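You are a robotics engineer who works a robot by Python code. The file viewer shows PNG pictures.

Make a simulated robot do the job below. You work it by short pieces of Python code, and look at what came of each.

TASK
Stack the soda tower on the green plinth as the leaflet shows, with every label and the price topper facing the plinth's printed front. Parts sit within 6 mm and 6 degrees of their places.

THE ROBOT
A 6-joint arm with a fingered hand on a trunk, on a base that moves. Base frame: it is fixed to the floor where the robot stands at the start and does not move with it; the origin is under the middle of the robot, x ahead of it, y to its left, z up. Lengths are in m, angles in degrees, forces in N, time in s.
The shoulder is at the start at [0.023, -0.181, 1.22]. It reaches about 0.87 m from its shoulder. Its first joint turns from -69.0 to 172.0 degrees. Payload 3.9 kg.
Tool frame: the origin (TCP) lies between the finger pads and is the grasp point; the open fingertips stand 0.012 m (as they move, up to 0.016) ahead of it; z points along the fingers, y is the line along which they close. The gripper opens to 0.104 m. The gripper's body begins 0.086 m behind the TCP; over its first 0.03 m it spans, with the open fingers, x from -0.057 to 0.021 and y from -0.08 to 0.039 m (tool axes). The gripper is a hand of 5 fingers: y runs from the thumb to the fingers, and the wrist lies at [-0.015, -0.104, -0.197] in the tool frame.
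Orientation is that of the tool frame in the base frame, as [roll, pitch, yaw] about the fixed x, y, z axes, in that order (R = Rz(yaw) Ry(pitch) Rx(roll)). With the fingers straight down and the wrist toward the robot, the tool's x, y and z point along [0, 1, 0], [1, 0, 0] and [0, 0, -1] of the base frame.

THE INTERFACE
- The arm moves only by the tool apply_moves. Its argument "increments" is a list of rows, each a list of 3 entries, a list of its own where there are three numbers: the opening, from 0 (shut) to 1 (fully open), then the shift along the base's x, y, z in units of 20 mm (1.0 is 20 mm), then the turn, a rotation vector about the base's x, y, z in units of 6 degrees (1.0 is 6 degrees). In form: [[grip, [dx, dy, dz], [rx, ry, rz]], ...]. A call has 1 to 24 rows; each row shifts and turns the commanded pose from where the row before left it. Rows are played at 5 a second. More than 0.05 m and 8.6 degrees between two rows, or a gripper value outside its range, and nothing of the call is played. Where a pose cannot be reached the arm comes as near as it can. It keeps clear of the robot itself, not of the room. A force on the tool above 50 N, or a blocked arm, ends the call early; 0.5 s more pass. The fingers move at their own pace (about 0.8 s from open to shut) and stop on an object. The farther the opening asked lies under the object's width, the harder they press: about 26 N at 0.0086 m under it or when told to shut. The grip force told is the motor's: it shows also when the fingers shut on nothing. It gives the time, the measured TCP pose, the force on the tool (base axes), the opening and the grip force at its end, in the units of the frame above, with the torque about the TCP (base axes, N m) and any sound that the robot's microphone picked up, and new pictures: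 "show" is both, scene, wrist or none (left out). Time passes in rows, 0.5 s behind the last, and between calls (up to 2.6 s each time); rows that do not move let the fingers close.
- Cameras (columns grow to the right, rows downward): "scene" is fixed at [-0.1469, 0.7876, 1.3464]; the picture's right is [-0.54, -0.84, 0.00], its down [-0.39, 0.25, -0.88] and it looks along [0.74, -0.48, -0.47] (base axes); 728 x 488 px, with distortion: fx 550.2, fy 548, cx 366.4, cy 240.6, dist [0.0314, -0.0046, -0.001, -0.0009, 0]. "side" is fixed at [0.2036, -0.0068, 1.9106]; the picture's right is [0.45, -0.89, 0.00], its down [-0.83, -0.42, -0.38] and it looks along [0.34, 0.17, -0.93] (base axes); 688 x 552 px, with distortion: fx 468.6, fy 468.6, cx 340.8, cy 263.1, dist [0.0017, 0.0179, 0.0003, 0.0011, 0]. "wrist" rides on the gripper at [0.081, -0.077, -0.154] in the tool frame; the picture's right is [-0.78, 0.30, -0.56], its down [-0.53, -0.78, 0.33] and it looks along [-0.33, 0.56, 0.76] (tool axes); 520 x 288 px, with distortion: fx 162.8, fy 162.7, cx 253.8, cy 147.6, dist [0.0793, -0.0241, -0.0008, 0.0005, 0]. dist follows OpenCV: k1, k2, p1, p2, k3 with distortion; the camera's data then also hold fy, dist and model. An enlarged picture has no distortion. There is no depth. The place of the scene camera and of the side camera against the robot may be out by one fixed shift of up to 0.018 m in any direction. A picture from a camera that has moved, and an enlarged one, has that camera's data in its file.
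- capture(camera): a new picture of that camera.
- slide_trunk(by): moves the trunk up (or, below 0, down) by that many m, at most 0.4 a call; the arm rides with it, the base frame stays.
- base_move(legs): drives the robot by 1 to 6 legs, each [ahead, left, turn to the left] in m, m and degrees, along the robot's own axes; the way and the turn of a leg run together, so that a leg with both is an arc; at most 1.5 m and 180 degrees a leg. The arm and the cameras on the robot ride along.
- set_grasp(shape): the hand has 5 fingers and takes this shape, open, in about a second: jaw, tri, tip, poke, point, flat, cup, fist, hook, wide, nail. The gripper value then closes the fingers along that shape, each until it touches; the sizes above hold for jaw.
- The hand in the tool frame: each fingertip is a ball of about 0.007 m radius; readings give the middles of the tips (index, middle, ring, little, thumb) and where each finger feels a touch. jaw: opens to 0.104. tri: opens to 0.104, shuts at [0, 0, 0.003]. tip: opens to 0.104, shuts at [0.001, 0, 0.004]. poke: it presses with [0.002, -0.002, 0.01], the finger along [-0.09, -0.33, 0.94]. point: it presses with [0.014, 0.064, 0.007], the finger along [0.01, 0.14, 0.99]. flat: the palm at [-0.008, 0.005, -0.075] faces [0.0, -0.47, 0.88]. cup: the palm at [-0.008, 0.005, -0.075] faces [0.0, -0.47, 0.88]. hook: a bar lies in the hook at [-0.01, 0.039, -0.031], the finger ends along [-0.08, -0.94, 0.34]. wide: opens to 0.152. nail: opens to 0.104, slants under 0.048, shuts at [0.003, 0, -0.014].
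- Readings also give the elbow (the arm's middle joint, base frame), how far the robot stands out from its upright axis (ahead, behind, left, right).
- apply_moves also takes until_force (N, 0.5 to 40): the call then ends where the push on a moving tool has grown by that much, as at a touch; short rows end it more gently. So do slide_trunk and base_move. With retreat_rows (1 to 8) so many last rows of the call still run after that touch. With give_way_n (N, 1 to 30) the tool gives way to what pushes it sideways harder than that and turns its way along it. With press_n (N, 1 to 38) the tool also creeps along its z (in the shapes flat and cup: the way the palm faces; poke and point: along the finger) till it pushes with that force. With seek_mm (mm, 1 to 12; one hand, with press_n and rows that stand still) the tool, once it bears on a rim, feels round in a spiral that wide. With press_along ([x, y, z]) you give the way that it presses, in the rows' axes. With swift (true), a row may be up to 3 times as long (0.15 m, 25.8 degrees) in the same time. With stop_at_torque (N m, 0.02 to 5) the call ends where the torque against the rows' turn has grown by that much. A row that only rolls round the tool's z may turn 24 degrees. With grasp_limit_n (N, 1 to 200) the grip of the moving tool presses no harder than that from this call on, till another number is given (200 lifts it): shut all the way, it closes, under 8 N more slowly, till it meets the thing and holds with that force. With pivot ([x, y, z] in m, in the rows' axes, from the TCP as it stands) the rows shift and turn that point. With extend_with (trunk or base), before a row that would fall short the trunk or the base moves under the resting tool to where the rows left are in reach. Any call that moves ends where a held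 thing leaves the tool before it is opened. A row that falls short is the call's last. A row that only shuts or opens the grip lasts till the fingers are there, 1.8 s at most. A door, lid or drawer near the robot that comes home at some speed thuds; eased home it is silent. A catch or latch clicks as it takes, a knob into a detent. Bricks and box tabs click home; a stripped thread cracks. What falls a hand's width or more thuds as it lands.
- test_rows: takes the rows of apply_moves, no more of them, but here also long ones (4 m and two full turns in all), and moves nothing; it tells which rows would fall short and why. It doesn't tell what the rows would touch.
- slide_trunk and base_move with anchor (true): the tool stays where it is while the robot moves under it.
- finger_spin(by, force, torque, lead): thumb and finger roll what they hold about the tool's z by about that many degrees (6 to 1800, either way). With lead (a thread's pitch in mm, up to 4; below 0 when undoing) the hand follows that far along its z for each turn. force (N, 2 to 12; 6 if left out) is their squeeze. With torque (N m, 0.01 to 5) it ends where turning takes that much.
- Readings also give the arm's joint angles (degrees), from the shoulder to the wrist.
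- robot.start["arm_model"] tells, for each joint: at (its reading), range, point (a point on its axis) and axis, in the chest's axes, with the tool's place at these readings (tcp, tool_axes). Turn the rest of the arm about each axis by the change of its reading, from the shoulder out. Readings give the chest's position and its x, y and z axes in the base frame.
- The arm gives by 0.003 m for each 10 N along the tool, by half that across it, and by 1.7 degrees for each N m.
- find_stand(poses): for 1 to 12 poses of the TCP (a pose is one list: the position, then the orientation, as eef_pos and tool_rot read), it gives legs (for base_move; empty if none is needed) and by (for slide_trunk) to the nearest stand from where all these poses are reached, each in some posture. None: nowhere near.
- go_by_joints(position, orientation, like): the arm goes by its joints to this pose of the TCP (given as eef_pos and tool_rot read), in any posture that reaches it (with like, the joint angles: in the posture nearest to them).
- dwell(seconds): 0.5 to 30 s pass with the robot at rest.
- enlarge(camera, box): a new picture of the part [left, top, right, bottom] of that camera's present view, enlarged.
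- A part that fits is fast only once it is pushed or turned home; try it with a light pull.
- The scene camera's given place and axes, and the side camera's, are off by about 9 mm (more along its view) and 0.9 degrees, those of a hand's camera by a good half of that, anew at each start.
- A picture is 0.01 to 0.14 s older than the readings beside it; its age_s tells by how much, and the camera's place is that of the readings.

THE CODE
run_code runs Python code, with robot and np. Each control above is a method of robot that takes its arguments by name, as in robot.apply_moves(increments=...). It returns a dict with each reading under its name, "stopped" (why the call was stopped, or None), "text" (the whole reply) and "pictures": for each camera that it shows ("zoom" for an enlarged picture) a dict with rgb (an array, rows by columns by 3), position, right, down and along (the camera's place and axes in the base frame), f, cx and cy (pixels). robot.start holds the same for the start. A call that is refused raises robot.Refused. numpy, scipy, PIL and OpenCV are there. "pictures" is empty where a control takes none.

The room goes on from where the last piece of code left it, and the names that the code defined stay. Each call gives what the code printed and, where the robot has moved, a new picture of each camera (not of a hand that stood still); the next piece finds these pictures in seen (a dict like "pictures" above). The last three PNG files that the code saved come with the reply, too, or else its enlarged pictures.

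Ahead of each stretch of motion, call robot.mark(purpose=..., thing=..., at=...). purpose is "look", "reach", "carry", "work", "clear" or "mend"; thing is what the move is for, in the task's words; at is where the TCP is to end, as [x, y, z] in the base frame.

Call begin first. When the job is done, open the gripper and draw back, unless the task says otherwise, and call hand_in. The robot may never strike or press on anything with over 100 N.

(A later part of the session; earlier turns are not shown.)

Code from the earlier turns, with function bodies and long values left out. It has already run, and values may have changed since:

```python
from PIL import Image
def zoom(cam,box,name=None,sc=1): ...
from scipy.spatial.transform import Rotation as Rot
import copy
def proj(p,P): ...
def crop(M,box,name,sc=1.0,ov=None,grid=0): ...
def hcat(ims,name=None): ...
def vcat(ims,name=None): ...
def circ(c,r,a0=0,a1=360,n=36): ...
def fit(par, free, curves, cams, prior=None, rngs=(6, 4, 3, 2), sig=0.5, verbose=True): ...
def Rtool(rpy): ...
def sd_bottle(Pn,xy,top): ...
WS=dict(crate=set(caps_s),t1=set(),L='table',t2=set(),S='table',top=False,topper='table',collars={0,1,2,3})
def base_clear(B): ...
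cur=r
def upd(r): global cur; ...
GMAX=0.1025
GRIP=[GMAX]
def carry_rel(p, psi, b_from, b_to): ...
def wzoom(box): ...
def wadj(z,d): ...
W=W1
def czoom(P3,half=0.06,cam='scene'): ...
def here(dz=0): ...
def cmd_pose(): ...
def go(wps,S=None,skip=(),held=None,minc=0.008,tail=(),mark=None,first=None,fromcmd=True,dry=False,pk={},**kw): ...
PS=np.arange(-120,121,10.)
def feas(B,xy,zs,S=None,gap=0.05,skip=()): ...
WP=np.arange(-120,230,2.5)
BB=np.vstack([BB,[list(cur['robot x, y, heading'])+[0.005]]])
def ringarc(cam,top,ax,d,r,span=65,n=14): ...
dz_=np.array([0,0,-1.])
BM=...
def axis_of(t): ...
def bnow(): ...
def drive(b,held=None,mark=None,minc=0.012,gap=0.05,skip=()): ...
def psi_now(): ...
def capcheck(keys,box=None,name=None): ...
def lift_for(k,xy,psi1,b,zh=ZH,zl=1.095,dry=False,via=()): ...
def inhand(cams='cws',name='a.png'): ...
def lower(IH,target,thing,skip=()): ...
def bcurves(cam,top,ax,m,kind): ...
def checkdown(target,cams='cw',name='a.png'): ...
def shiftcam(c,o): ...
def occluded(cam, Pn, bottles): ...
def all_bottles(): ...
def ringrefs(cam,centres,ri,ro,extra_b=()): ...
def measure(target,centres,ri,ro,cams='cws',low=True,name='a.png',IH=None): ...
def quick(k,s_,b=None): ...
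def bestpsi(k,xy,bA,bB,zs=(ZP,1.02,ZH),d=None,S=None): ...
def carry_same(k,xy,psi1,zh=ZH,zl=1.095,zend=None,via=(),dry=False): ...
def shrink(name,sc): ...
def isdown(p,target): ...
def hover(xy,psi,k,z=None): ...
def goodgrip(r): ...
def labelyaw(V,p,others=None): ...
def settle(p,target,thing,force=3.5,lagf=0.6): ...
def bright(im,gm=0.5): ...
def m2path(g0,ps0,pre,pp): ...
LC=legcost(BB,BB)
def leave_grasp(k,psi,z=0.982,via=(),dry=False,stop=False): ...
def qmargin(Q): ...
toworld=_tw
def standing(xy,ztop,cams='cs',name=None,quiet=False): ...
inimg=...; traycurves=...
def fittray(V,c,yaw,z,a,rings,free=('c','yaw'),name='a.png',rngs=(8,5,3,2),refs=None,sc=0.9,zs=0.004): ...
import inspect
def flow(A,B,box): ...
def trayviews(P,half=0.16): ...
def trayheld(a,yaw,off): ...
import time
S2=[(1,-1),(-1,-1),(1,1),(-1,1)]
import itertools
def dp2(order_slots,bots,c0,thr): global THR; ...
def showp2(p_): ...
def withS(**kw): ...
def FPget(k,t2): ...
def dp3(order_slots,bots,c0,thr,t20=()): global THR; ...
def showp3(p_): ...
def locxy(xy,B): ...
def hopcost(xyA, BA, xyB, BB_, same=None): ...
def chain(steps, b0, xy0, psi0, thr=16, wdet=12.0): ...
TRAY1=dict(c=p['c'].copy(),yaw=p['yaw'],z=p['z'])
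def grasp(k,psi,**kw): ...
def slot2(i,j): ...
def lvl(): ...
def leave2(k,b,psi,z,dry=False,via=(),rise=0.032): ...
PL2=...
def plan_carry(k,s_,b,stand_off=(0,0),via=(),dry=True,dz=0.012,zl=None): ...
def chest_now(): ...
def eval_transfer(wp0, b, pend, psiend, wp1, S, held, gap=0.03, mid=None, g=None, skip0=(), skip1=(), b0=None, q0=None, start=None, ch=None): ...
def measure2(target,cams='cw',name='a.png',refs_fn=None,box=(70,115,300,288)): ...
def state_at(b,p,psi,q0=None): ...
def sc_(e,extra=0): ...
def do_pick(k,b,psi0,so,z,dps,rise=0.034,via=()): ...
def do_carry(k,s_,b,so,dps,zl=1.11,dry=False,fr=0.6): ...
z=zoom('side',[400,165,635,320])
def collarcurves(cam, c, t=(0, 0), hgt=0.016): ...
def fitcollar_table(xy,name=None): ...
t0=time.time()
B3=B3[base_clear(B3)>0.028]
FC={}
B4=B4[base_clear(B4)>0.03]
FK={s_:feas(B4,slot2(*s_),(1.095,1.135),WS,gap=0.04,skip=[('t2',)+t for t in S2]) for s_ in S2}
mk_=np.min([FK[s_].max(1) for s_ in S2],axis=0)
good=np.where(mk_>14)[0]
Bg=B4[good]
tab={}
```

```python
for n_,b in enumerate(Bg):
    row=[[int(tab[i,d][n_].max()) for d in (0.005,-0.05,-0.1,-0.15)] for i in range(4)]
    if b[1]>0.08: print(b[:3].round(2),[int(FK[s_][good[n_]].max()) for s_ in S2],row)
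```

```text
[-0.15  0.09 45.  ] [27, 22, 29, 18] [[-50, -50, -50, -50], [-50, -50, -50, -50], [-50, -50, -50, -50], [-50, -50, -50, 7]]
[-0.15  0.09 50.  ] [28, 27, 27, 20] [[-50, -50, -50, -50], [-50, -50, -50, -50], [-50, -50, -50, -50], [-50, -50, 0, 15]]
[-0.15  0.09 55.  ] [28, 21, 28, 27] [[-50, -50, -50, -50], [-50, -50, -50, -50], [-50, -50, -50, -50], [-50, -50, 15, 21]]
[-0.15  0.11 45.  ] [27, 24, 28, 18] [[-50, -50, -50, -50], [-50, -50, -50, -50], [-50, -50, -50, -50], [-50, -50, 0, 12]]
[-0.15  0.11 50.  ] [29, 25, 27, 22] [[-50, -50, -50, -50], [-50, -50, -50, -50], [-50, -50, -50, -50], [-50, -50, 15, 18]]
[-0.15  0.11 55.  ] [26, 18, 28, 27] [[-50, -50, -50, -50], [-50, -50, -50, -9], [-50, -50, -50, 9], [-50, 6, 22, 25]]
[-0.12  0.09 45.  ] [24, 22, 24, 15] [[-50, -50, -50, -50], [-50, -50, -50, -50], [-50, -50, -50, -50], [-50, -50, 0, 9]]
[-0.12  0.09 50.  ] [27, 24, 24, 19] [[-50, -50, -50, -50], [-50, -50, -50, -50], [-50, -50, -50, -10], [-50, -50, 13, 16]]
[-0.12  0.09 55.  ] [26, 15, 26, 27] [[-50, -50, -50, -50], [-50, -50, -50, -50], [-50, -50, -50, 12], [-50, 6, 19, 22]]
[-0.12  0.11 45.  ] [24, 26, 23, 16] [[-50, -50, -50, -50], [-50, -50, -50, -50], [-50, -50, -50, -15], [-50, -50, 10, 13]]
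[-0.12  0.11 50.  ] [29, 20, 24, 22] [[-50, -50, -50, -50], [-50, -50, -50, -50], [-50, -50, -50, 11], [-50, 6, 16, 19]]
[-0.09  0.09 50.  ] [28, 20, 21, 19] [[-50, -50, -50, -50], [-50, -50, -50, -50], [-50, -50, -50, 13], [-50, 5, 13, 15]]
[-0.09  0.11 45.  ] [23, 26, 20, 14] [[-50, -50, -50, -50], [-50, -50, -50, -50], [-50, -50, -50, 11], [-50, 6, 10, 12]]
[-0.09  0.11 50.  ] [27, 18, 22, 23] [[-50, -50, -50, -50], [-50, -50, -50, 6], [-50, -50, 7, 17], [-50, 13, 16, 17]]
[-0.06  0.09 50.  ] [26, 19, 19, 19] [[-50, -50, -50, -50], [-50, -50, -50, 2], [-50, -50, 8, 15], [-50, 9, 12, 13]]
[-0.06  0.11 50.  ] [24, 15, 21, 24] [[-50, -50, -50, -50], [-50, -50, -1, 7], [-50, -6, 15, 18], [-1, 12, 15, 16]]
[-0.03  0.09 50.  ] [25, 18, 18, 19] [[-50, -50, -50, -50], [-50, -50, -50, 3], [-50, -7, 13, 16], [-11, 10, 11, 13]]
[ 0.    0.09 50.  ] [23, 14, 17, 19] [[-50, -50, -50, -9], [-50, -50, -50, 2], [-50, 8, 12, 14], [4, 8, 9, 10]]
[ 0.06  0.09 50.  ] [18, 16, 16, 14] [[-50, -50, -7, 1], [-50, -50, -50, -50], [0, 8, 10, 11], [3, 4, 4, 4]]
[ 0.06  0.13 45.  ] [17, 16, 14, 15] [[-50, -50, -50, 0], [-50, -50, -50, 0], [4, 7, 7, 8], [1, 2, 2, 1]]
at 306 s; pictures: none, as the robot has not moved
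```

```python
t0=time.time()
FC={i:feas(BB,WS['colpos'][i],(0.764,0.84,0.95),WS,gap=0.056,skip=(('col',i),)) for i in range(4)}
FK={s_:feas(BB,slot2(*s_),(1.095,1.14),WS,gap=0.04,skip=[('t2',)+t for t in S2]) for s_ in S2}
print(time.time()-t0)
for i in FC:
    M=toworld(FC[i],BB); j=np.unravel_index(M.argmax(),M.shape); print(i,(M.max(1)>14).sum(),M.max().round(1),BB[j[0],:3],WP[j[1]])
def chain_free(steps,b0,xy0,psi0,thr=14,wdet=12.):
    i_=np.argmin(np.linalg.norm((BB[:,:3]-np.array(b0[:3]))*[1,1,0.004],axis=1))
    cst=np.full((len(BB),len(WP)),1e4); cst[i_,np.argmin(abs(WP-psi0))]=0; xy=np.array(xy0); back=[]; dpsi=np.abs(WP[:,None]-WP[None])/80.
    for xa,MA in steps:
        rows_=np.where(cst.min(1)<900)[0]; cols=np.where(MA.max(1)>thr)[0]
        if not len(rows_) or not len(cols): return None
        H=LC[np.ix_(rows_,cols)]+wdet*hopcost(xy,BB[rows_],np.array(xa),BB[cols])*(LC[np.ix_(rows_,cols)]>0)
        t1=cst[rows_][:,:,None]+dpsi[None]; j1=t1.argmin(1); c1=t1.min(1)
        t2=c1[:,None,:]+H[:,:,None]; i1=t2.argmin(0); c2=t2.min(0)+np.where(MA[cols]>thr,np.maximum(0,22-MA[cols])*0.12,1e4)
        cst=np.full_like(cst,1e4); cst[cols]=c2; back.append((rows_,cols,j1,i1,MA)); xy=np.array(xa)
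    ib,jb=np.unravel_index(cst.argmin(),cst.shape); tot=cst.min(); out=[]
    for rows_,cols,j1,i1,MA in back[::-1]:
        out.append((BB[ib,:3].round(3).tolist(),float(WP[jb]),round(float(MA[ib,jb]),1))); ii=i1[list(cols).index(ib),jb]; jb=j1[ii,jb]; ib=rows_[ii]
    return round(float(tot),1),out[::-1]
MC={i:toworld(FC[i],BB) for i in FC}; MK={s_:toworld(FK[s_],BB) for s_ in S2}
res=[]; t0=time.time()
for perm in itertools.permutations(range(4)):
    for order in ([(1,-1),(-1,-1),(1,1),(-1,1)],[(1,1),(-1,1),(1,-1),(-1,-1)],[(1,-1),(1,1),(-1,1),(-1,-1)]):
        st=[]
        for i,s_ in zip(perm,order): st+=[(WS['colpos'][i],MC[i]),(slot2(*s_),MK[s_])]
        o=chain_free(st,bnow(),here()[:2],psi_now())
        if o: res.append((o[0],perm,order,o[1]))
res.sort(key=lambda t:t[0]); print(time.time()-t0)
for t in res[:4]:
    print(t[:3])
    for x in t[3]: print('    ',x)
```

```text
19.346223831176758
0 48 32.8 [ 0.02  0.12 95.  ] 45.0
1 60 38.2 [ 0.02  0.12 87.5 ] 107.5
2 95 31.8 [-0.02  0.06 95.  ] 35.0
3 118 35.1 [-0.02  0.06 95.  ] 55.0
14.196033000946045
(22.7, (1, 0, 3, 2), [(1, -1), (1, 1), (-1, 1), (-1, -1)])
     ([-0.06, 0.1, 87.5], 97.5, 25.5)
     ([-0.02, 0.0, 57.5], 97.5, 22.1)
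     ([0.02, 0.12, 80.0], 97.5, 22.4)
     ([-0.02, 0.1, 57.5], 107.5, 21.2)
     ([-0.02, 0.1, 57.5], 97.5, 15.4)
     ([-0.02, 0.1, 57.5], 127.5, 15.9)
     ([0.02, 0.12, 65.0], 105.0, 23.7)
     ([-0.02, 0.06, 50.0], 110.0, 21.2)
(22.7, (1, 3, 0, 2), [(1, 1), (-1, 1), (1, -1), (-1, -1)])
     ([-0.06, 0.1, 87.5], 102.5, 21.5)
     ([-0.02, 0.1, 57.5], 107.5, 21.2)
     ([-0.02, 0.1, 57.5], 97.5, 15.4)
     ([-0.02, 0.1, 57.5], 127.5, 15.9)
     ([0.06, 0.12, 72.5], 87.5, 22.0)
     ([0.02, 0.06, 50.0], 87.5, 24.9)
     ([0.02, 0.12, 65.0], 87.5, 26.3)
     ([-0.02, 0.1, 42.5], 87.5, 22.0)
(22.7, (1, 3, 2, 0), [(1, 1), (-1, 1), (1, -1), (-1, -1)])
     ([-0.06, 0.1, 87.5], 102.5, 21.5)
     ([-0.02, 0.1, 57.5], 107.5, 21.2)
     ([-0.02, 0.1, 57.5], 97.5, 15.4)
     ([-0.02, 0.1, 57.5], 127.5, 15.9)
     ([0.02, 0.12, 65.0], 87.5, 26.3)
     ([0.02, 0.06, 50.0], 87.5, 24.9)
     ([0.06, 0.12, 72.5], 87.5, 22.0)
     ([-0.02, 0.1, 42.5], 87.5, 22.0)
(22.9, (1, 0, 2, 3), [(1, -1), (-1, -1), (1, 1), (-1, 1)])
     ([-0.06, 0.1, 87.5], 97.5, 25.5)
     ([-0.02, 0.0, 57.5], 97.5, 22.1)
     ([0.02, 0.12, 80.0], 97.5, 22.4)
     ([-0.02, 0.06, 50.0], 110.0, 21.2)
     ([0.02, 0.12, 65.0], 105.0, 23.7)
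     ([-0.02, 0.1, 57.5], 107.5, 21.2)
     ([-0.02, 0.1, 57.5], 97.5, 15.4)
     ([-0.02, 0.1, 57.5], 127.5, 15.9)
at 306 s; pictures: none, as the robot has not moved
```

```python
HCOL=[(0.0145*np.cos(a),0.0145*np.sin(a),-0.006,0.008) for a in np.arange(8)*np.pi/4]
ZC=0.764; GC0=0.056; GC=0.033
def pick_wps(xy,zg,psi0,pend,dps): return [dict(p=np.r_[xy,zg+0.035],psi=psi0,b=0.015),dict(p=np.r_[xy,zg],psi=psi0,v=0.07)]
def opt_pick(xy,zg,bc,psic,skip,rise,g,T=40,db=(0.035,0.03,7),dpsi=12,zr=(0.85,1.14),S=None,seed=0,vias=((),)):
    h=here(); ps=psi_now(); rng=np.random.default_rng(seed); out=[]; t0=time.time(); S=S or WS
    while time.time()-t0<T:
        b=np.array(bc)+rng.uniform(-1,1,3)*db; psi0=psic+rng.uniform(-1,1)*dpsi; z=rng.uniform(*zr)
        if base_clear(np.r_[b,0][None])[0]<0.03: continue
        so=np.array([rng.uniform(-0.02,0.12),rng.uniform(-0.12,0.03)]); dps=rng.uniform(-10,25); pend=np.r_[xy+so,z]; iv=rng.integers(len(vias))
        pre,pp=carry_rel(pend,psi0+dps,bnow(),b)
        via=[dict(p=np.r_[h[:2]+(pre[:2]-h[:2])*f,h[2]+rise],psi=ps+(pp-ps)*f,b=0.02) for f in vias[iv]]
        e=eval_transfer([dict(p=h+[0,0,rise],psi=ps,b=0.01)]+via,b,pend,psi0+dps,pick_wps(xy,zg,psi0,pend,dps),S,None,gap=g,g=g,skip1=skip)
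        if e:
            det=np.linalg.norm(pre[:2]-h[:2])+np.linalg.norm(pend[:2]-pre[:2])+np.linalg.norm(so)-np.linalg.norm(xy-h[:2])
            out.append((round(float(min(e['drive'],e['a']+0.036,e['c']+0.03,0.05)*1000+min(e['qm'],18)*1.5+min(e['qe'],22)*0.5-sum(e['rows'])*0.7-np.linalg.norm(b[:2]-bnow()[:2])*30-abs(b[2]-bnow()[2])*0.1-det*40),1),b.round(3),round(psi0),so.round(3),round(z,3),round(dps),vias[iv],e))
    out.sort(key=lambda t:-t[0]); print(len(out))
    for o in out[:4]: print(o)
    return out
outA=opt_pick(WS['colpos'][1],ZC,(-0.04,0.1,84),100.,(('col',1),),0.034,0.05,T=50,vias=((),(0.6,),(0.9,)))
```

```text
706
(68.5, array([-0.032,  0.094, 83.741]), 92, array([ 0.015, -0.03 ]), 1.088, 14, (0.6,), {'drive': 0.051, 'a': 0.019, 'c': 0.021, 'held': 1, 'heldA': 1, 'base': 0.05, 'qm': 19.65081896385741, 'qe': 28.783738643116187, 'el': 0.1125013834739966, 'rows': (8, 13), 'pre': array([0.463, 0.336, 1.088]), 'pp': np.float64(87.5), 'qend': array([ 26.,  14.,  51.,  28., -43., -25.])})
(68.3, array([-0.031,  0.091, 84.396]), 93, array([ 0.004, -0.033]), 1.075, 9, (), {'drive': 0.053, 'a': 0.019, 'c': 0.021, 'held': 1, 'heldA': 1, 'base': 0.053, 'qm': 19.707692095688017, 'qe': 28.64462652204957, 'el': 0.11586388714125931, 'rows': (9, 12), 'pre': array([0.455, 0.332, 1.075]), 'pp': np.float64(82.8), 'qend': array([ 26.,  15.,  51.,  29., -43., -27.])})
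(68.3, array([-0.015,  0.078, 84.236]), 97, array([ 0.045, -0.01 ]), 1.079, 10, (), {'drive': 0.055, 'a': 0.018, 'c': 0.02, 'held': 1, 'heldA': 1, 'base': 0.069, 'qm': 19.674927155872034, 'qe': 24.10281665777633, 'el': 0.10765410911829806, 'rows': (8, 12), 'pre': array([0.49 , 0.36 , 1.079]), 'pp': np.float64(88.1), 'qend': array([ 29.,  13.,  46.,  31., -43., -33.])})
(67.7, array([-0.019,  0.077, 82.596]), 97, array([ 0.025, -0.023]), 1.035, 19, (0.6,), {'drive': 0.053, 'a': 0.019, 'c': 0.02, 'held': 1, 'heldA': 1, 'base': 0.069, 'qm': 18.023299277136516, 'qe': 20.227928233795986, 'el': 0.09944746647058508, 'rows': (10, 11), 'pre': array([0.462, 0.37 , 1.035]), 'pp': np.float64(98.0), 'qend': array([ 32.,  12.,  42.,  30., -42., -34.])})
at 306 s; pictures: none, as the robot has not moved
```

```python
def do_pickc(i,b,psi0,so,z,dps,fv=(0.6,),rise=0.034,g1=0.046):
    h=here(); ps=psi_now(); xy=WS['colpos'][i]; pend=np.r_[xy+so,z]; pre,pp=carry_rel(pend,psi0+dps,bnow(),b)
    wp0=[dict(p=h+[0,0,rise],psi=ps,b=0.01)]+[dict(p=np.r_[h[:2]+(pre[:2]-h[:2])*f,h[2]+rise],psi=ps+(pp-ps)*f,b=0.02) for f in fv]
    wp1=pick_wps(xy,ZC,psi0,pend,dps)
    e=eval_transfer(wp0,b,pend,psi0+dps,wp1,WS,None,gap=0.056,g=0.05,skip1=(('col',i),)); print(e)
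    if not e or e['drive']<0.03: return None
    r=go(wp0+[dict(p=pre,psi=pp,g=GC0)],first=g1,mark=('reach','yellow collar'),minc=0.005)
    if not r or r['stopped']: return None
    r=drive(b,mark=('reach','yellow collar',pend),minc=0.02)
    if not r or r['stopped']: return None
    return go(wp1,skip=[('col',i)],tail=[GC],mark=('reach','yellow collar'))
r=do_pickc(1,(-0.032,0.094,83.7),93.,np.array([0.015,-0.03]),1.085,13)
for s_ in S2: PL2[s_]=standing(slot2(*s_),lvl()[1],'cs')
z=wzoom([190,120,320,240]); Image.fromarray(z['rgb']).save('a.png'); Image.fromarray(czoom(here(),0.05)['rgb']).save('b.png')
```

```text
{'drive': 0.048, 'a': 0.019, 'c': 0.021, 'held': 1, 'heldA': 1, 'base': 0.05, 'qm': 19.649967576450088, 'qe': 28.593933612967128, 'el': 0.11288782457054283, 'rows': (8, 12), 'pre': array([0.463, 0.336, 1.085]), 'pp': np.float64(87.3), 'qend': array([ 26.,  14.,  51.,  29., -43., -27.])}
  rows 9 IK True qmargin 20 dq/row 10 qend [28, 35, 102, 48, -91, -11] {'arm': (0.018, ('t2', -1, 1), 0, 31), 'tips': (0.002, ('t2', -1, 1), 0, 2)}
t 309.1 tcp [0.4632, 0.3341, 1.0855] rot [180.0, -0.1, 177.3] psi 87.3 F [-0.2, 0.4, 0.2] gap 0.0557 gf 0.0 q [27.4, 35.8, 0.0, 103.6, 48.6, -91.7, -9.6] base [-0.0867, 0.014, 65.0] ch [-0.0903, -0.0121, 1.3452]  
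    ["joints allow a turn about the tool's z of: [110.0, -50.0]"]
   target [ 0.4631  0.3357  1.085  87.3   ] err [ 0.0001 -0.0016  0.0005]
  base leg [ 0.092 -0.031 18.7  ] tcp end [0.382 0.573 1.087] {'arm': (0.053, ('t2', -1, 1), 0, 31), 'tips': (0.053, ('t2', -1, 1), 0, 2), 'base': 0.05}
t 311.0 tcp [0.39, 0.5713, 1.0854] rot [180.0, -0.3, -164.4] psi 105.6 F [-0.6, -0.1, -1.1] gap 0.056 gf 0.0 q [27.5, 35.8, 0.0, 103.6, 48.6, -91.8, -9.6] base [-0.0273, 0.096, 83.6] ch [-0.0253, 0.0695, 1.3467]  
  rows 12 IK True qmargin 24 dq/row 8 qend [26, 14, 51, 29, -43, -27] {'arm': (0.019, ('col', 3), 24, 31), 'tips': (0.011, ('col', 3), 24, 2)}
t 315.9 tcp [0.3706, 0.6059, 0.7634] rot [-179.9, -0.2, -176.8] psi 93.2 F [0.3, -0.1, 0.6] gap 0.0379 gf 14.3 q [25.6, 13.5, 0.0, 51.9, 28.4, -43.9, -26.5] base [-0.0273, 0.0959, 83.6] ch [-0.0272, 0.0674, 1.3456]  
    ['touch: [[0.0098, 0.0214, 0.0034], [-0.0094, 0.0219, 0.0035], -, -, [0.0, -0.0198, 0.0018]]', "joints allow a turn about the tool's z of: [80.0, -20.0]"]
   target [ 0.3707  0.605   0.764  93.    ] err [-0.0001  0.0009 -0.0006]
standing [0.6038 0.1734 1.1078] off mm [0.3 0.2 0.1] label {'sL': 0.9, 'sR': -0.6}
standing [0.5263 0.1623 1.1076] off mm [ 0.1 -0.5 -0.1] label {'cL': 0.2, 'sR': 0.7}
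standing [0.5954 0.2497 1.1076] off mm [ 2.1 -0.8 -0.1] label {'cL': -0.3, 'sR': 0.4}
standing [0.5167 0.2403 1.1077] off mm [ 0.8  0.2 -0. ] label {'cL': -0.6, 'sR': 0.2}
at 316 s; pictures: scene, wrist, side, a.png, b.png
```

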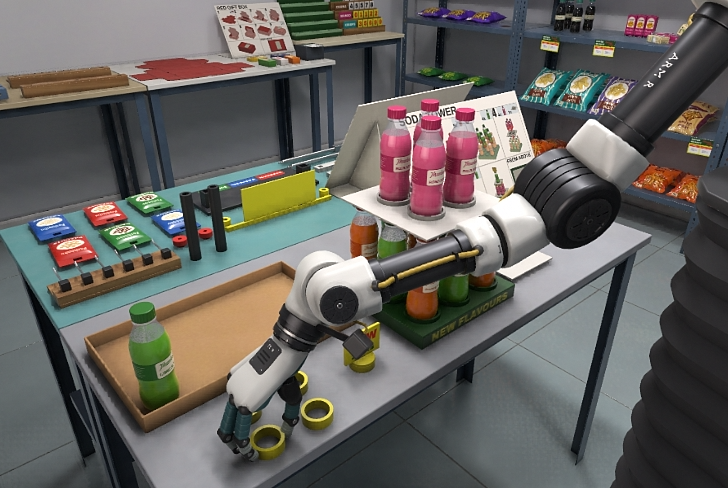

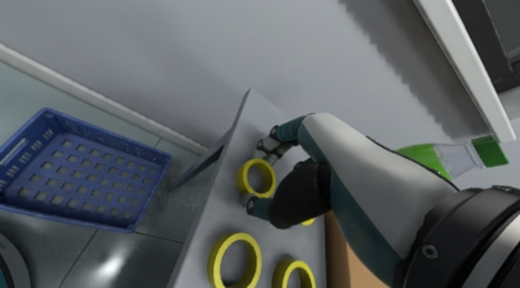

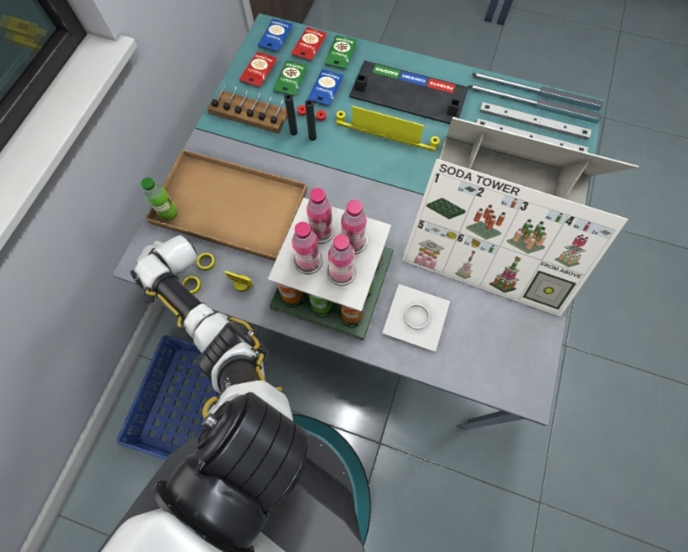

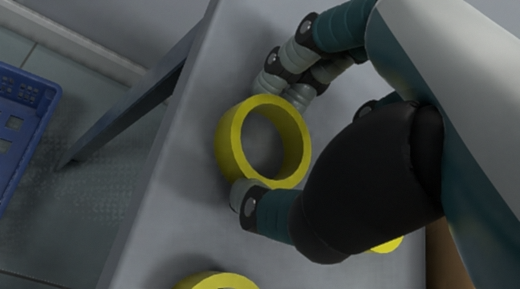

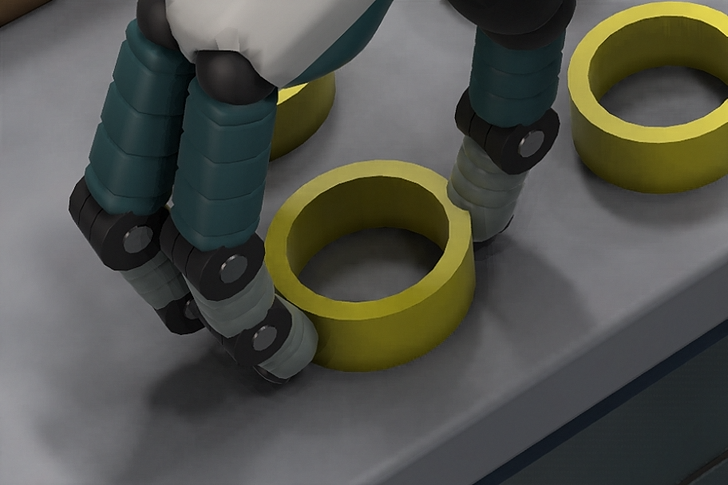

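```python
ZKH=1.1077+0.009+0.014   # hover: collar's foot 9 mm over the cap
def carry_wps(xy,psi1,so): return [dict(p=np.r_[xy+so*0.1,ZKH+0.007],psi=psi1,b=0.01),dict(p=np.r_[xy,ZKH],psi=psi1)]
def opt_carry(xy,bc,psic,S,T=40,db=(0.03,0.02,5),dpsi=15,seed=0,held=HCOL,extra=None):
    h=here(); ps=psi_now(); rng=np.random.default_rng(seed); out=[]; t0=time.time()
    while time.time()-t0<T:
        b=np.array(bc)+rng.uniform(-1,1,3)*db; psi1=psic+rng.uniform(-1,1)*dpsi
        if base_clear(np.r_[b,0][None])[0]<0.03: continue
        so=np.array([rng.uniform(-0.08,0.04),rng.uniform(0.0,0.2)]); dps=rng.uniform(-30,10); pend=np.r_[xy+so,ZKH+0.015]
        pre,pp=carry_rel(pend,psi1+dps,bnow(),b)
        e=eval_transfer([dict(p=h+[0,0,0.09],psi=ps,b=0.05)],b,pend,psi1+dps,carry_wps(xy,psi1,so),S,held)
        if e and e['heldA']>0.005:
            det=np.linalg.norm(pre[:2]-h[:2])+np.linalg.norm(pend[:2]-pre[:2])+np.linalg.norm(so)-np.linalg.norm(xy-h[:2])
            out.append((round(float(min(e['drive'],e['a']+0.036,e['c']+0.03,0.05)*1000+min(e['qm'],18)*1.5+min(e['qe'],22)*0.5-sum(e['rows'])*0.7-np.linalg.norm(b[:2]-bnow()[:2])*30-abs(b[2]-bnow()[2])*0.1-det*40+(extra(b) if extra else 0)),1),b.round(3),round(psi1),so.round(3),round(dps),e))
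    out.sort(key=lambda t:-t[0]); print(len(out))
    for o in out[:4]: print(o)
    return out
S=copy.deepcopy(WS); S['colpos'].pop(1)
Bs=np.array([[x,y,a,0.005] for x in (-0.07,-0.05,-0.03,-0.01,0.01) for y in (0.09,0.10,0.11,0.12) for a in (55,57.5,60,62.5,65)]); Bs=Bs[base_clear(Bs)>0.028]
f3=feas(Bs,WS['colpos'][3],(0.764,0.84,0.95),S,gap=0.056,skip=(('col',3),)); fa=feas(Bs,slot2(1,1),(1.095,1.14),S,gap=0.04,skip=[('t2',)+t for t in S2]); fb=feas(Bs,slot2(-1,1),(1.095,1.14),S,gap=0.04,skip=[('t2',)+t for t in S2])
m=np.min([f3.max(1),fa.max(1),fb.max(1)],axis=0)
for j in np.argsort(-m)[:8]: print(Bs[j,:3],m[j].round(1),[(int(f[j].max()),PS[f[j].argmax()]+Bs[j,2]) for f in (fa,f3,fb)])
```

```text
[-0.05  0.11 57.5 ] 16.7 [(22, np.float64(37.5)), (17, np.float64(87.5)), (16, np.float64(127.5))]
[-0.07  0.11 57.5 ] 15.3 [(24, np.float64(37.5)), (15, np.float64(67.5)), (17, np.float64(27.5))]
[-0.05  0.09 60.  ] 15.0 [(20, np.float64(30.0)), (15, np.float64(70.0)), (16, np.float64(130.0))]
[-0.05  0.1  57.5 ] 14.7 [(23, np.float64(37.5)), (14, np.float64(77.5)), (15, np.float64(37.5))]
[-0.01  0.11 57.5 ] 14.5 [(18, np.float64(37.5)), (16, np.float64(107.5)), (14, np.float64(137.5))]
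[-0.03  0.1  57.5 ] 14.5 [(22, np.float64(37.5)), (14, np.float64(87.5)), (17, np.float64(127.5))]
[-0.01  0.1  57.5 ] 14.2 [(21, np.float64(37.5)), (14, np.float64(97.5)), (14, np.float64(127.5))]
[-0.07  0.1  60.  ] 14.2 [(22, np.float64(30.0)), (16, np.float64(70.0)), (14, np.float64(130.0))]
at 316 s; pictures: none, as the robot has not moved
```

```python
outB=opt_carry(PL2[(1,1)][:2],(-0.045,0.108,58),95.,S,T=40,db=(0.008,0.004,1),dpsi=25)
```

```text
486
(70.7, array([-0.04 ,  0.11 , 57.645]), 110, array([-0.053,  0.072]), -13, {'drive': 0.053, 'a': 0.021, 'c': 0.034, 'held': 0.057, 'heldA': 0.025, 'base': 0.033, 'qm': 18.462315632089926, 'qe': 19.025761074834747, 'el': 0.11125765570793714, 'rows': (13, 5), 'pre': array([0.404, 0.541, 1.146]), 'pp': np.float64(122.5), 'qend': array([ 32.,  58.,  88.,  87., -96., -45.])})
(69.5, array([-0.052,  0.109, 57.848]), 103, array([-0.016,  0.083]), -16, {'drive': 0.049, 'a': 0.021, 'c': 0.034, 'held': 0.054, 'heldA': 0.025, 'base': 0.034, 'qm': 18.715697334366453, 'qe': 20.617940317292188, 'el': 0.11125765570793714, 'rows': (13, 5), 'pre': array([0.444, 0.572, 1.146]), 'pp': np.float64(112.8), 'qend': array([ 30.,  59.,  88.,  85., -92., -40.])})
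(68.9, array([-0.042,  0.106, 57.288]), 107, array([0.   , 0.086]), -25, {'drive': 0.05, 'a': 0.021, 'c': 0.034, 'held': 0.055, 'heldA': 0.025, 'base': 0.037, 'qm': 18.04937328670495, 'qe': 19.25120879431543, 'el': 0.11125765570793714, 'rows': (13, 6), 'pre': array([0.442, 0.584, 1.146]), 'pp': np.float64(109.2), 'qend': array([ 32.,  57.,  88.,  85., -96., -43.])})
(68.5, array([-0.052,  0.112, 57.786]), 101, array([-0.059,  0.104]), -21, {'drive': 0.067, 'a': 0.021, 'c': 0.034, 'held': 0.083, 'heldA': 0.025, 'base': 0.031, 'qm': 17.071629285288168, 'qe': 19.255524151596894, 'el': 0.11125765570793714, 'rows': (13, 6), 'pre': array([0.397, 0.57 , 1.146]), 'pp': np.float64(106.0), 'qend': array([ 29.,  61.,  89.,  85., -90., -38.])})
at 316 s; pictures: none, as the robot has not moved
```

```python
def do_carryc(i,s_,b,psi1,so,dps):
    h=here(); ps=psi_now(); xy=PL2[s_][:2]; S=copy.deepcopy(WS); S['colpos'].pop(i,None); pend=np.r_[xy+so,ZKH+0.015]
    wp0=[dict(p=h+[0,0,0.09],psi=ps,b=0.05)]; wp1=carry_wps(xy,psi1,so)
    e=eval_transfer(wp0,b,pend,psi1+dps,wp1,S,HCOL); print(e)
    if not e or e['drive']<0.03: return None
    WS['colpos'].pop(i,None); pre,pp=carry_rel(pend,psi1+dps,bnow(),b)
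    r=go(wp0+[dict(p=pre,psi=pp)],held=HCOL,mark=('carry','yellow collar'))
    if not r or r['stopped']: return None
    r=drive(b,held=HCOL,gap=0.04,mark=('carry','yellow collar',pend),minc=0.015)
    if not r or r['stopped']: return None
    return go(wp1,held=HCOL,mark=('carry','yellow collar'))
def finger_occl(cam,Pn,r=0.0095):
    # points hidden by the three fingers (capsules from the tips up to the knuckles)
    Rr=Rtool(cur['tool_rot']); T=np.array(cur['fingertips'])[[0,1,4]]; m=np.zeros(len(Pn),bool); c=cam['position']; d=Pn-c; L=np.linalg.norm(d,axis=1); d=d/L[:,None]
    for t_,sg in zip(T,(1,1,-1)):
        for dy,dzz,rr in [(0,0,0.0085),(0.004,-0.007,0.009),(0.009,-0.014,0.0095),(0.013,-0.022,0.01),(0.016,-0.032,0.011),(0.015,-0.045,0.012),(0.012,-0.06,0.016)]:
            s=here()+Rr@(t_+[0,sg*dy,dzz]); a=((s-c)*d).sum(1); dist=np.linalg.norm(c+a[:,None]*d-s,axis=1); m|=(dist<rr+0.001)&(a<L+0.004)
    return m
def capcurves(cam,top):
    return [ringarc(cam,top,dz_,0.0005,0.015,170,30),ringarc(cam,top,dz_,0.0143,0.0153,60,10)]
def measure_collar(s_,c0=None,cams='csw',name='a.png'):
    top=PL2[s_]; c0=here(0.003) if c0 is None else c0; V={}
    if 'c' in cams: V['c']=czoom(c0-[0,0,0.01],0.05)
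    if 's' in cams: V['s']=czoom(c0-[0,0,0.01],0.05,'side')
    V['w']=wadj(wzoom([215,140,305,225]),W['dW']); V['r']=wadj(wzoom([70,115,300,288]),W['dW']); others=all_bottles()
    C0=traycurves(V['r'],TRAY1['c'],TRAY1['yaw'],TRAY1['z'],W['La'],[])
    refs=[(x[0][mk],x[1][mk]) for x in C0 for mk in [x[2]&inimg(V['r'],x[0])&~occluded(V['r'],x[0],others)] if mk.any()]
    for t in S2:
        if t!=s_ and t not in DONEC:
            x=capcurves(V['r'],PL2[t])[0]; mk=inimg(V['r'],x[0])&~finger_occl(V['r'],x[0])
            if mk.any(): refs.append((x[0][mk],x[1][mk]))
    mk={k_:[x[2]&~finger_occl(V[k_],x[0])&inimg(V[k_],x[0]) for x in collarcurves(V[k_],c0)] for k_ in V if k_!='r'}
    cm=lambda p:{k_:(shiftcam(c_,p['o']) if k_ in 'wr' else c_) for k_,c_ in V.items()}
    def cv(p):
        Cm=cm(p); return [('r',*x) for x in refs]+[(k_,x[0][m],x[1][m]) for k_ in mk for x,m in zip(collarcurves(Cm[k_],p['c'],p['t']),mk[k_]) if m.any()]
    p,G=fit(dict(c=c0.copy(),t=np.zeros(2),o=np.zeros(6)),['c','t','o'],cv,cm,lambda q:np.r_[(q['c']-c0)/0.004,q['t']/0.08,q['o'][:3]/0.0015,q['o'][3:]/0.003],rngs=(14,9,6,4,2),sig=0.7,verbose=False)
    p['ax']=axis_of(p['t']); p['foot']=p['c']+0.016*p['ax']; Cm=cm(p)
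    print('   o',(p['o'][:3]*1000).round(1),'cmd-meas',((cmd_pose()-here())*1000).round(1),'tilt',np.degrees(p['t']).round(1),'top-cap',((p['c']-top)*1000).round(1),'foot-cap',((p['foot']-top)*1000).round(1),'top-tcp',((p['c']-p['o'][:3]-here())*1000).round(1))
    ims=[crop(Cm[k_],[0,0,999,999],None,1 if k_ in 'cs' else 1.5,[(proj(Cm[k_],G[k_][0]),(255,0,0))]+[(proj(Cm[k_],capcurves(Cm[k_],top)[0][0]),(0,255,255))]) for k_ in G]
    hcat(ims[:2],'t.png'); a_=np.array(Image.open('t.png')); hcat(ims[2:],'t.png'); b_=np.array(Image.open('t.png')); import os; os.remove('t.png'); vcat([a_,b_],name)
    return p
DONEC=set(); s_=(1,1)
r=do_carryc(1,s_,(-0.046,0.109,57.8),103.,np.array([-0.04,0.085]),-17)
if r and not r['stopped']: p=measure_collar(s_)
```

```text
{'drive': 0.057, 'a': 0.021, 'c': 0.034, 'held': 0.063, 'heldA': 0.025, 'base': 0.034, 'qm': 19.094166173295136, 'qe': 19.531918512566484, 'el': 0.11125765570793714, 'rows': (13, 5), 'pre': array([0.416, 0.561, 1.146]), 'pp': np.float64(111.8), 'qend': array([ 29.,  60.,  90.,  86., -91., -39.])}
  rows 12 IK True qmargin 19 dq/row 10 qend [34, 44, 100, 61, -96, -14] {'arm': (0.022, 'table', 0, 37), 'tips': (0.023, ('col', 3), 0, 2), 'held': (0.026, ('col', 0), 1, 0)}
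t 318.9 tcp [0.4167, 0.5598, 1.1452] rot [179.9, -0.2, -158.0] psi 112.0 F [0.2, 0.2, 0.0] gap 0.0369 gf 11.5 q [34.3, 43.5, 0.0, 101.4, 60.7, -96.3, -13.4] base [-0.0273, 0.0959, 83.6] ch [-0.0264, 0.0673, 1.3456]  
    ['touch: [[0.0082, 0.0221, 0.0038], [-0.0084, 0.0222, 0.0037], -, -, [0.001, -0.0199, 0.003]]', "joints allow a turn about the tool's z of: [100.0, -40.0]"]
   target [  0.4159   0.5608   1.1457 111.8   ] err [ 0.0008 -0.001  -0.0005]
  base leg [  0.006   0.022 -25.8  ] tcp end [0.552 0.335 1.148] {'arm': (0.057, ('t2', -1, 1), 0, 5), 'tips': (0.058, ('t2', 1, 1), 20, 2), 'held': (0.065, ('t2', 1, 1), 20, 7), 'base': 0.034}
t 320.9 tcp [0.5532, 0.3361, 1.1455] rot [179.8, -0.1, 176.2] psi 86.2 F [0.1, 0.4, 0.6] gap 0.0385 gf 14.5 q [34.2, 43.5, 0.0, 101.6, 60.8, -96.3, -13.2] base [-0.0465, 0.112, 57.7] ch [-0.0579, 0.0822, 1.346]  
    ['touch: [[0.0086, 0.022, 0.0037], [-0.0087, 0.022, 0.0035], -, -, [0.0006, -0.0196, 0.0022]]']
  rows 5 IK True qmargin 19 dq/row 10 qend [28, 61, 90, 86, -90, -39] {'arm': (0.034, ('t2', 1, 1), 10, 37), 'tips': (0.013, ('t2', 1, 1), 10, 1), 'held': (0.009, ('t2', 1, 1), 10, 1)}
t 322.2 tcp [0.5945, 0.249, 1.131] rot [179.9, -0.3, -166.8] psi 103.2 F [0.1, 0.5, -0.7] gap 0.0385 gf 14.7 q [27.8, 61.7, 0.0, 91.3, 86.9, -90.1, -37.6] base [-0.0465, 0.1121, 57.8] ch [-0.0578, 0.0814, 1.3458]  
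    ['touch: [[0.008, 0.0215, 0.0039], [-0.0093, 0.0226, 0.0034], -, -, [0.0012, -0.0203, 0.0017]]', "joints allow a turn about the tool's z of: [110.0, -20.0]"]
   target [  0.5954   0.2497   1.1307 103.    ] err [-0.0009 -0.0007  0.0003]
   o [-1.4 -1.8 -0.6] cmd-meas [ 0.9  0.5 -0.1] tilt [1.  0.3] top-cap [ 1.3 -1.2 25.5] foot-cap [ 1.5 -1.1  9.5] top-tcp [3.5 1.3 2.7]
at 322 s; pictures: scene, wrist, side, a.png
```

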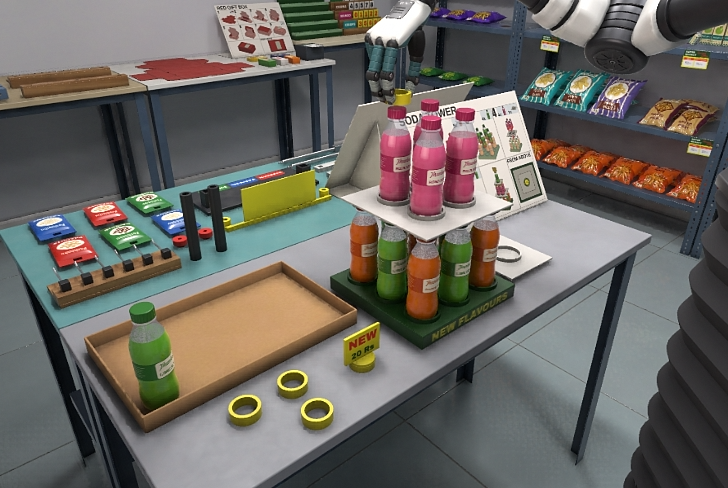

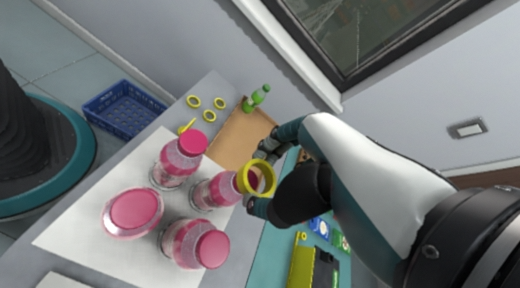

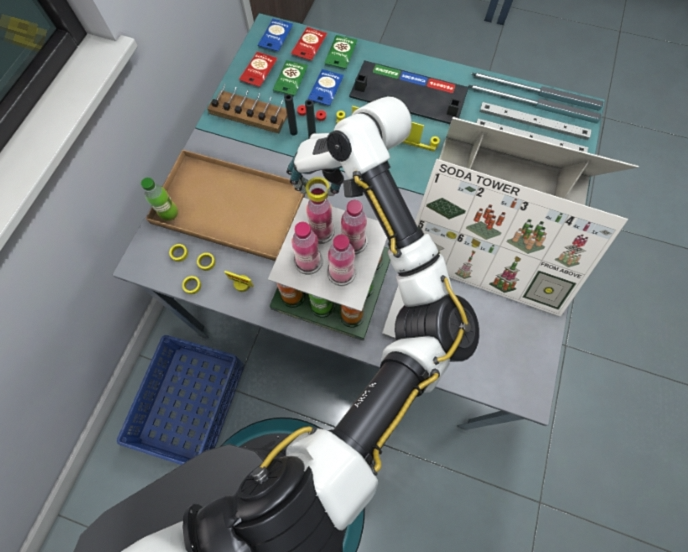

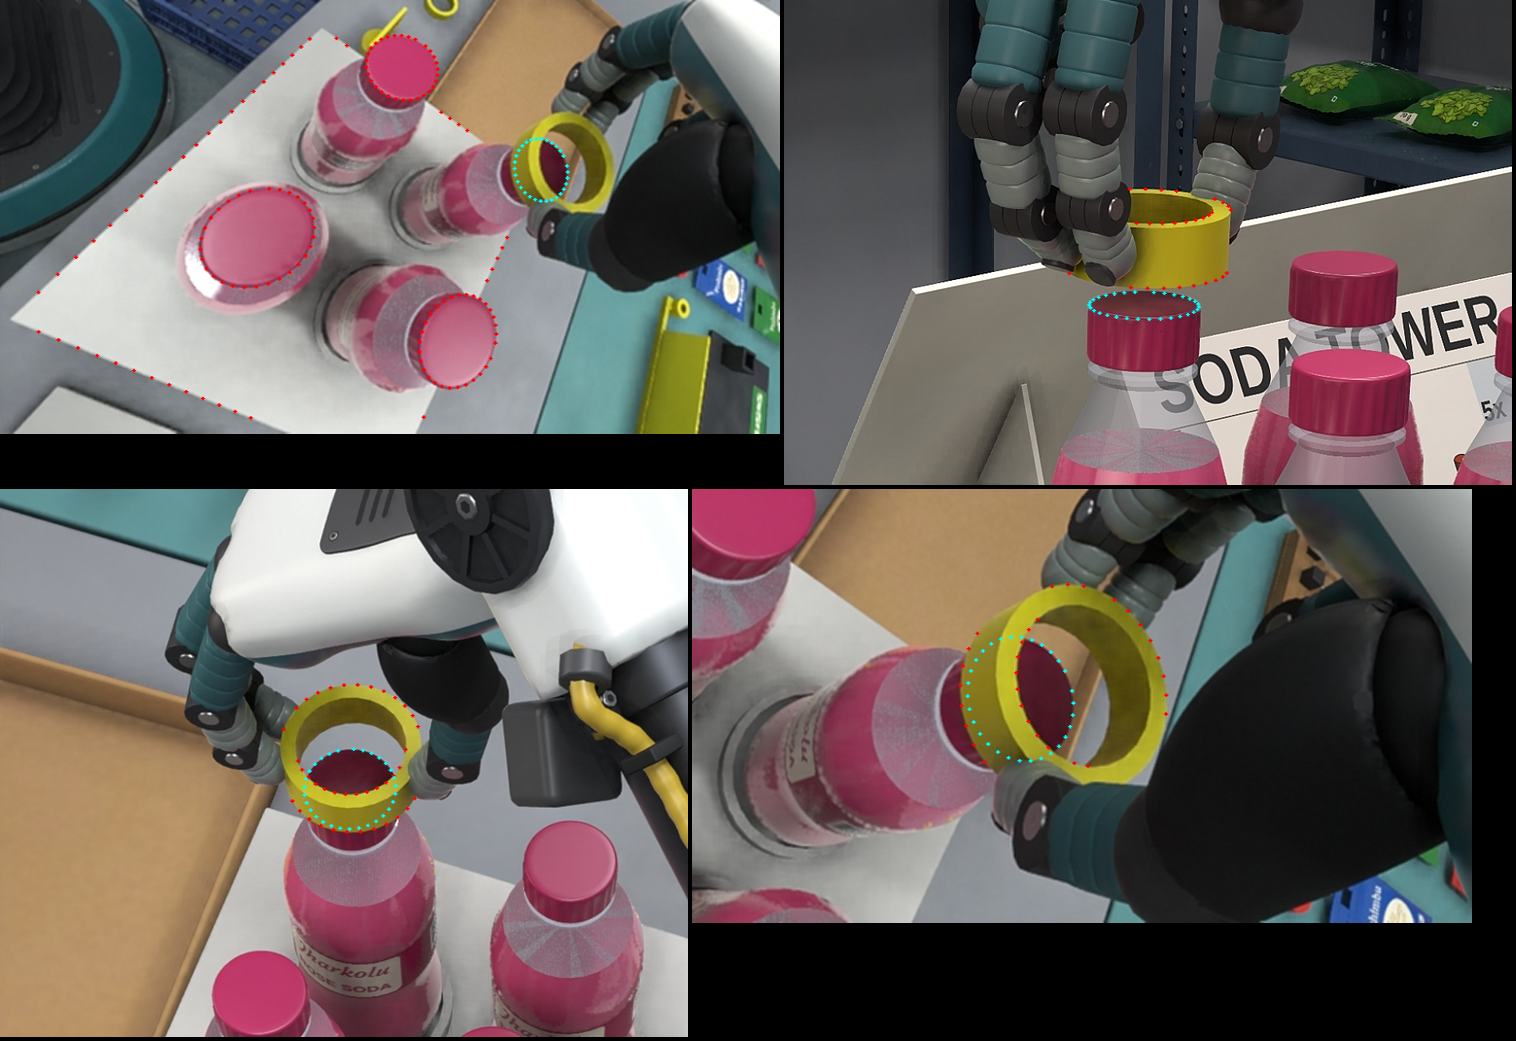

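```python
def seat_collar(p,s_,depth=0.034,force=2.2):
    top=PL2[s_]; lag=(cmd_pose()-here())*[0.4,0.4,0]; ref=p['foot']; tgt=np.r_[top[:2],top[2]-depth]-lag
    rv=Rot.align_vectors([[0,0,-1.]],[p['ax']])[0].as_rotvec(); tcp=here(); ref=ref-p['o'][:3]; tgt=tgt-p['o'][:3]; zc=top[2]-p['o'][2]
    zs=[ref[2],ref[2]-(ref[2]-zc-0.002)*0.45,zc+0.002,zc-0.008,zc-0.018,zc-depth+0.006,zc-depth+0.002,zc-depth]; fr=[0,0.75,1,1,1,1,1,1]
    Pts=[np.r_[ref[:2]+(tgt[:2]-ref[:2])*f,z]+Rot.from_rotvec(rv*f).apply(tcp-ref) for f,z in zip(fr,zs)]
    rows=[[float(GRIP[0]/GMAX),((Pts[i+1]-Pts[i])/0.02).tolist(),(np.degrees(rv)*(fr[i+1]-fr[i])/6).tolist()] for i in range(len(Pts)-1)]
    robot.mark(purpose='carry',thing='yellow collar',at=Pts[-1].tolist())
    r=upd(robot.apply_moves(increments=rows,until_force=force)); print('   tcp',r['eef_pos'],'aim',Pts[-1].round(4),'F',r['force'],r['stopped']); return r
r=seat_collar(p,s_)
p=measure_collar(s_)
```

```text
tcp [0.5943, 0.25, 1.0904] aim [0.5928 0.25   1.0876] F [0.0, -0.8, 0.4] stopped in row 7: the force on the tool changed by as much as was asked; the commanded pose now lies on the row's line, as far along as the tool got
   o [-2.2 -1.3 -0.5] cmd-meas [-0.8  0.4 -1.8] tilt [-0.2  0.4] top-cap [  1.3   0.8 -16.3] foot-cap [  1.2   0.9 -32.3] top-tcp [4.5 1.7 1.4]
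at 325 s; pictures: scene, wrist, side, a.png
```

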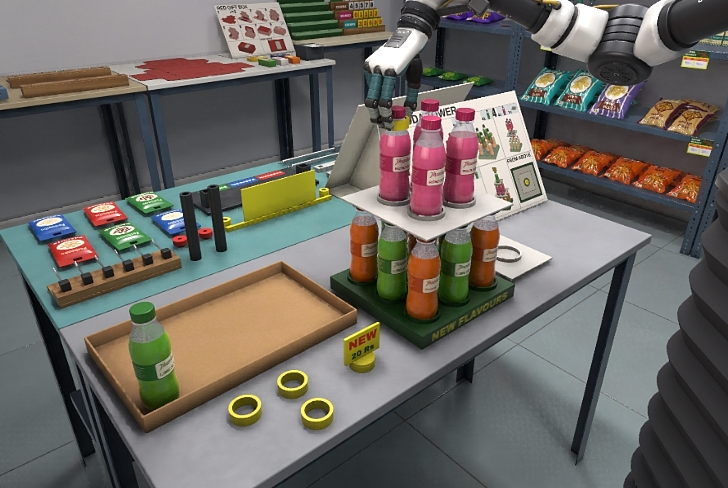

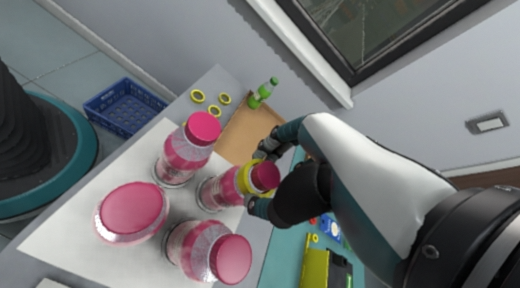

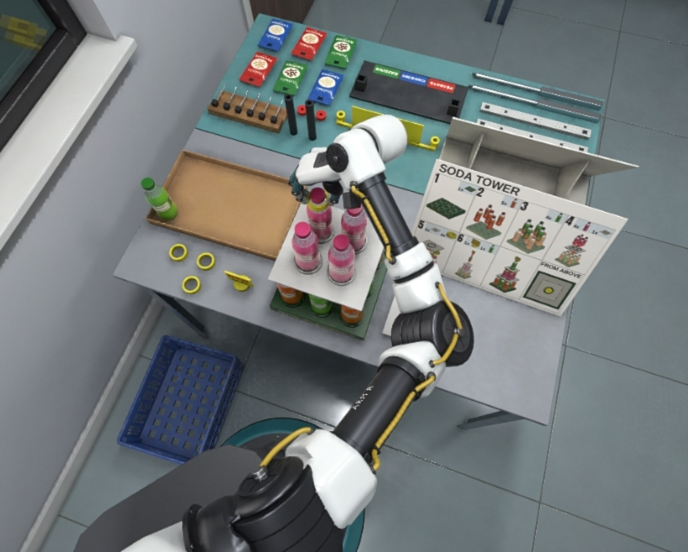

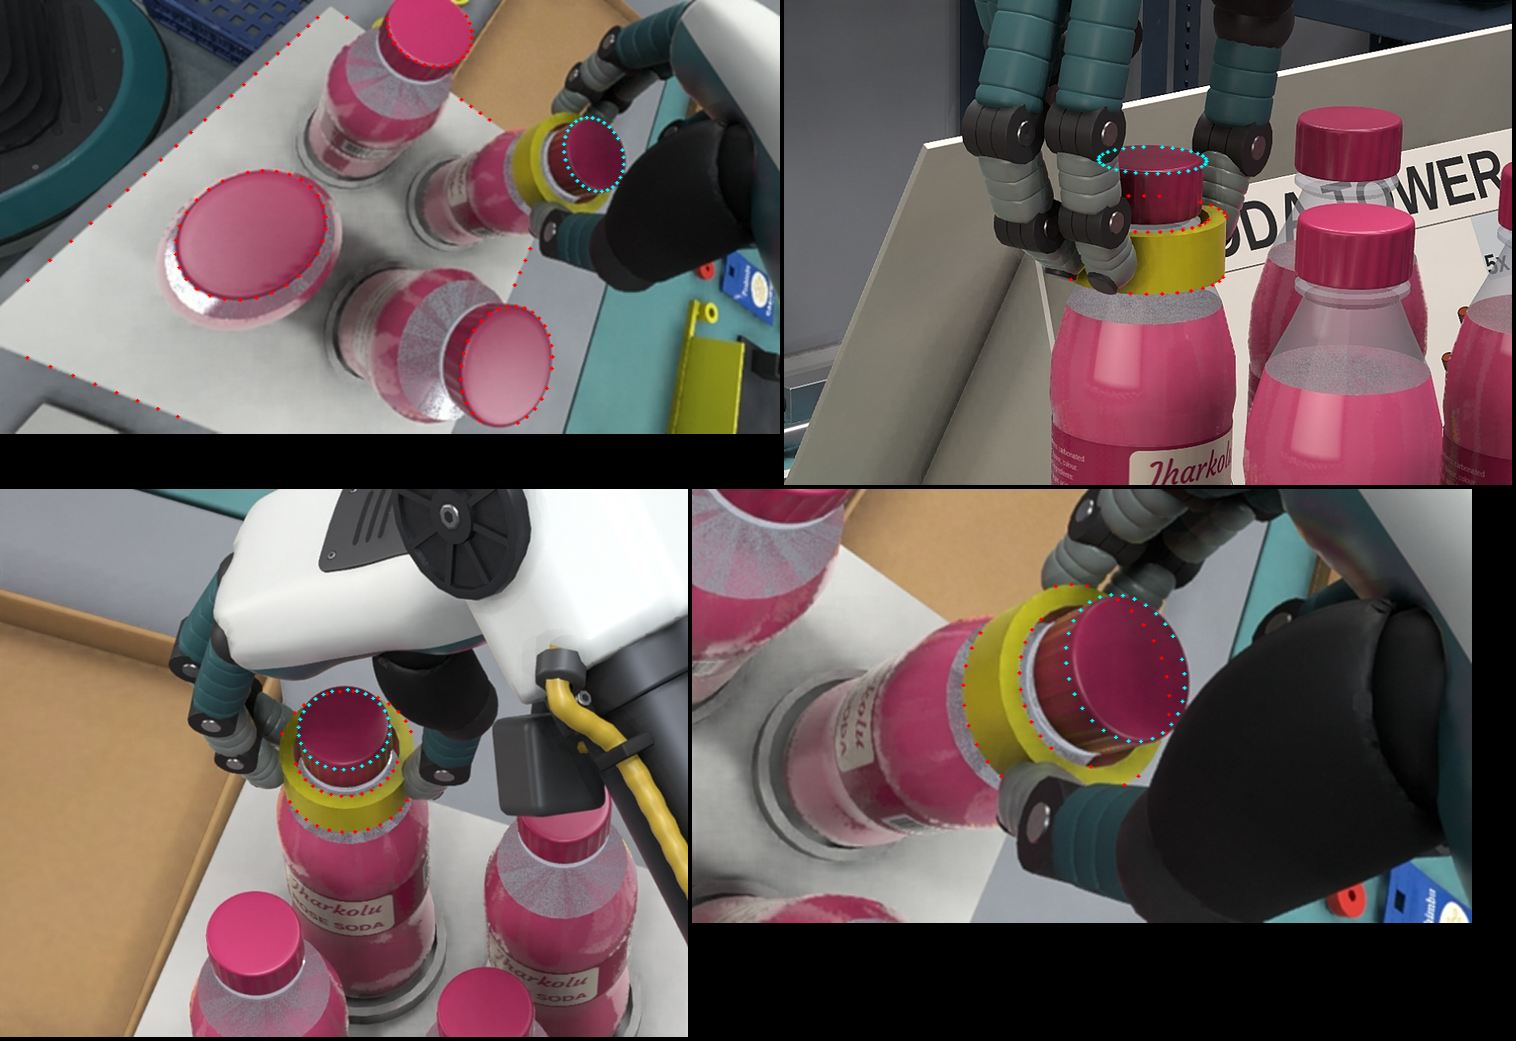

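```python
DONEC.add((1,1))
def same_pick(i,psi0,rise=0.046,mid=None):
    h=here(); ps=psi_now(); xy=WS['colpos'][i]
    mid=np.r_[h[:2]+(xy-h[:2])*0.3,h[2]+rise-0.004] if mid is None else mid
    return [dict(p=h+[0,0,rise],psi=ps,b=0.012),dict(p=mid,psi=ps+(psi0-ps)*0.3,b=0.04,g=GC0),dict(p=np.r_[xy,0.86],psi=psi0,b=0.05),dict(p=np.r_[xy,ZC+0.03],psi=psi0,b=0.01),dict(p=np.r_[xy,ZC],psi=psi0,v=0.07)]
for psi0 in (75,85,95,105):
    go(same_pick(3,psi0),first=0.05,skip=[('col',3)],dry=True)
```

```text
rows 20 IK True qmargin 16 dq/row 9 qend [30, -6, 46, 7, -40, -20] {'arm': (0.012, ('t2', 1, 1), 0, 42), 'tips': (0.004, ('t2', 1, 1), 0, 2)}
NOT RUN
  rows 20 IK True qmargin 18 dq/row 9 qend [32, -4, 44, 17, -44, -35] {'arm': (0.012, ('t2', 1, 1), 0, 42), 'tips': (0.004, ('t2', 1, 1), 0, 2)}
NOT RUN
  rows 20 IK True qmargin 17 dq/row 9 qend [36, -2, 39, 27, -47, -50] {'arm': (0.012, ('t2', 1, 1), 0, 42), 'tips': (0.004, ('t2', 1, 1), 0, 2)}
NOT RUN
  rows 20 IK True qmargin 5 dq/row 11 qend [43, -1, 27, 35, -49, -66] {'arm': (0.012, ('t2', 1, 1), 0, 42), 'tips': (0.004, ('t2', 1, 1), 0, 2)}
NOT RUN
at 325 s; pictures: scene, wrist, side
```

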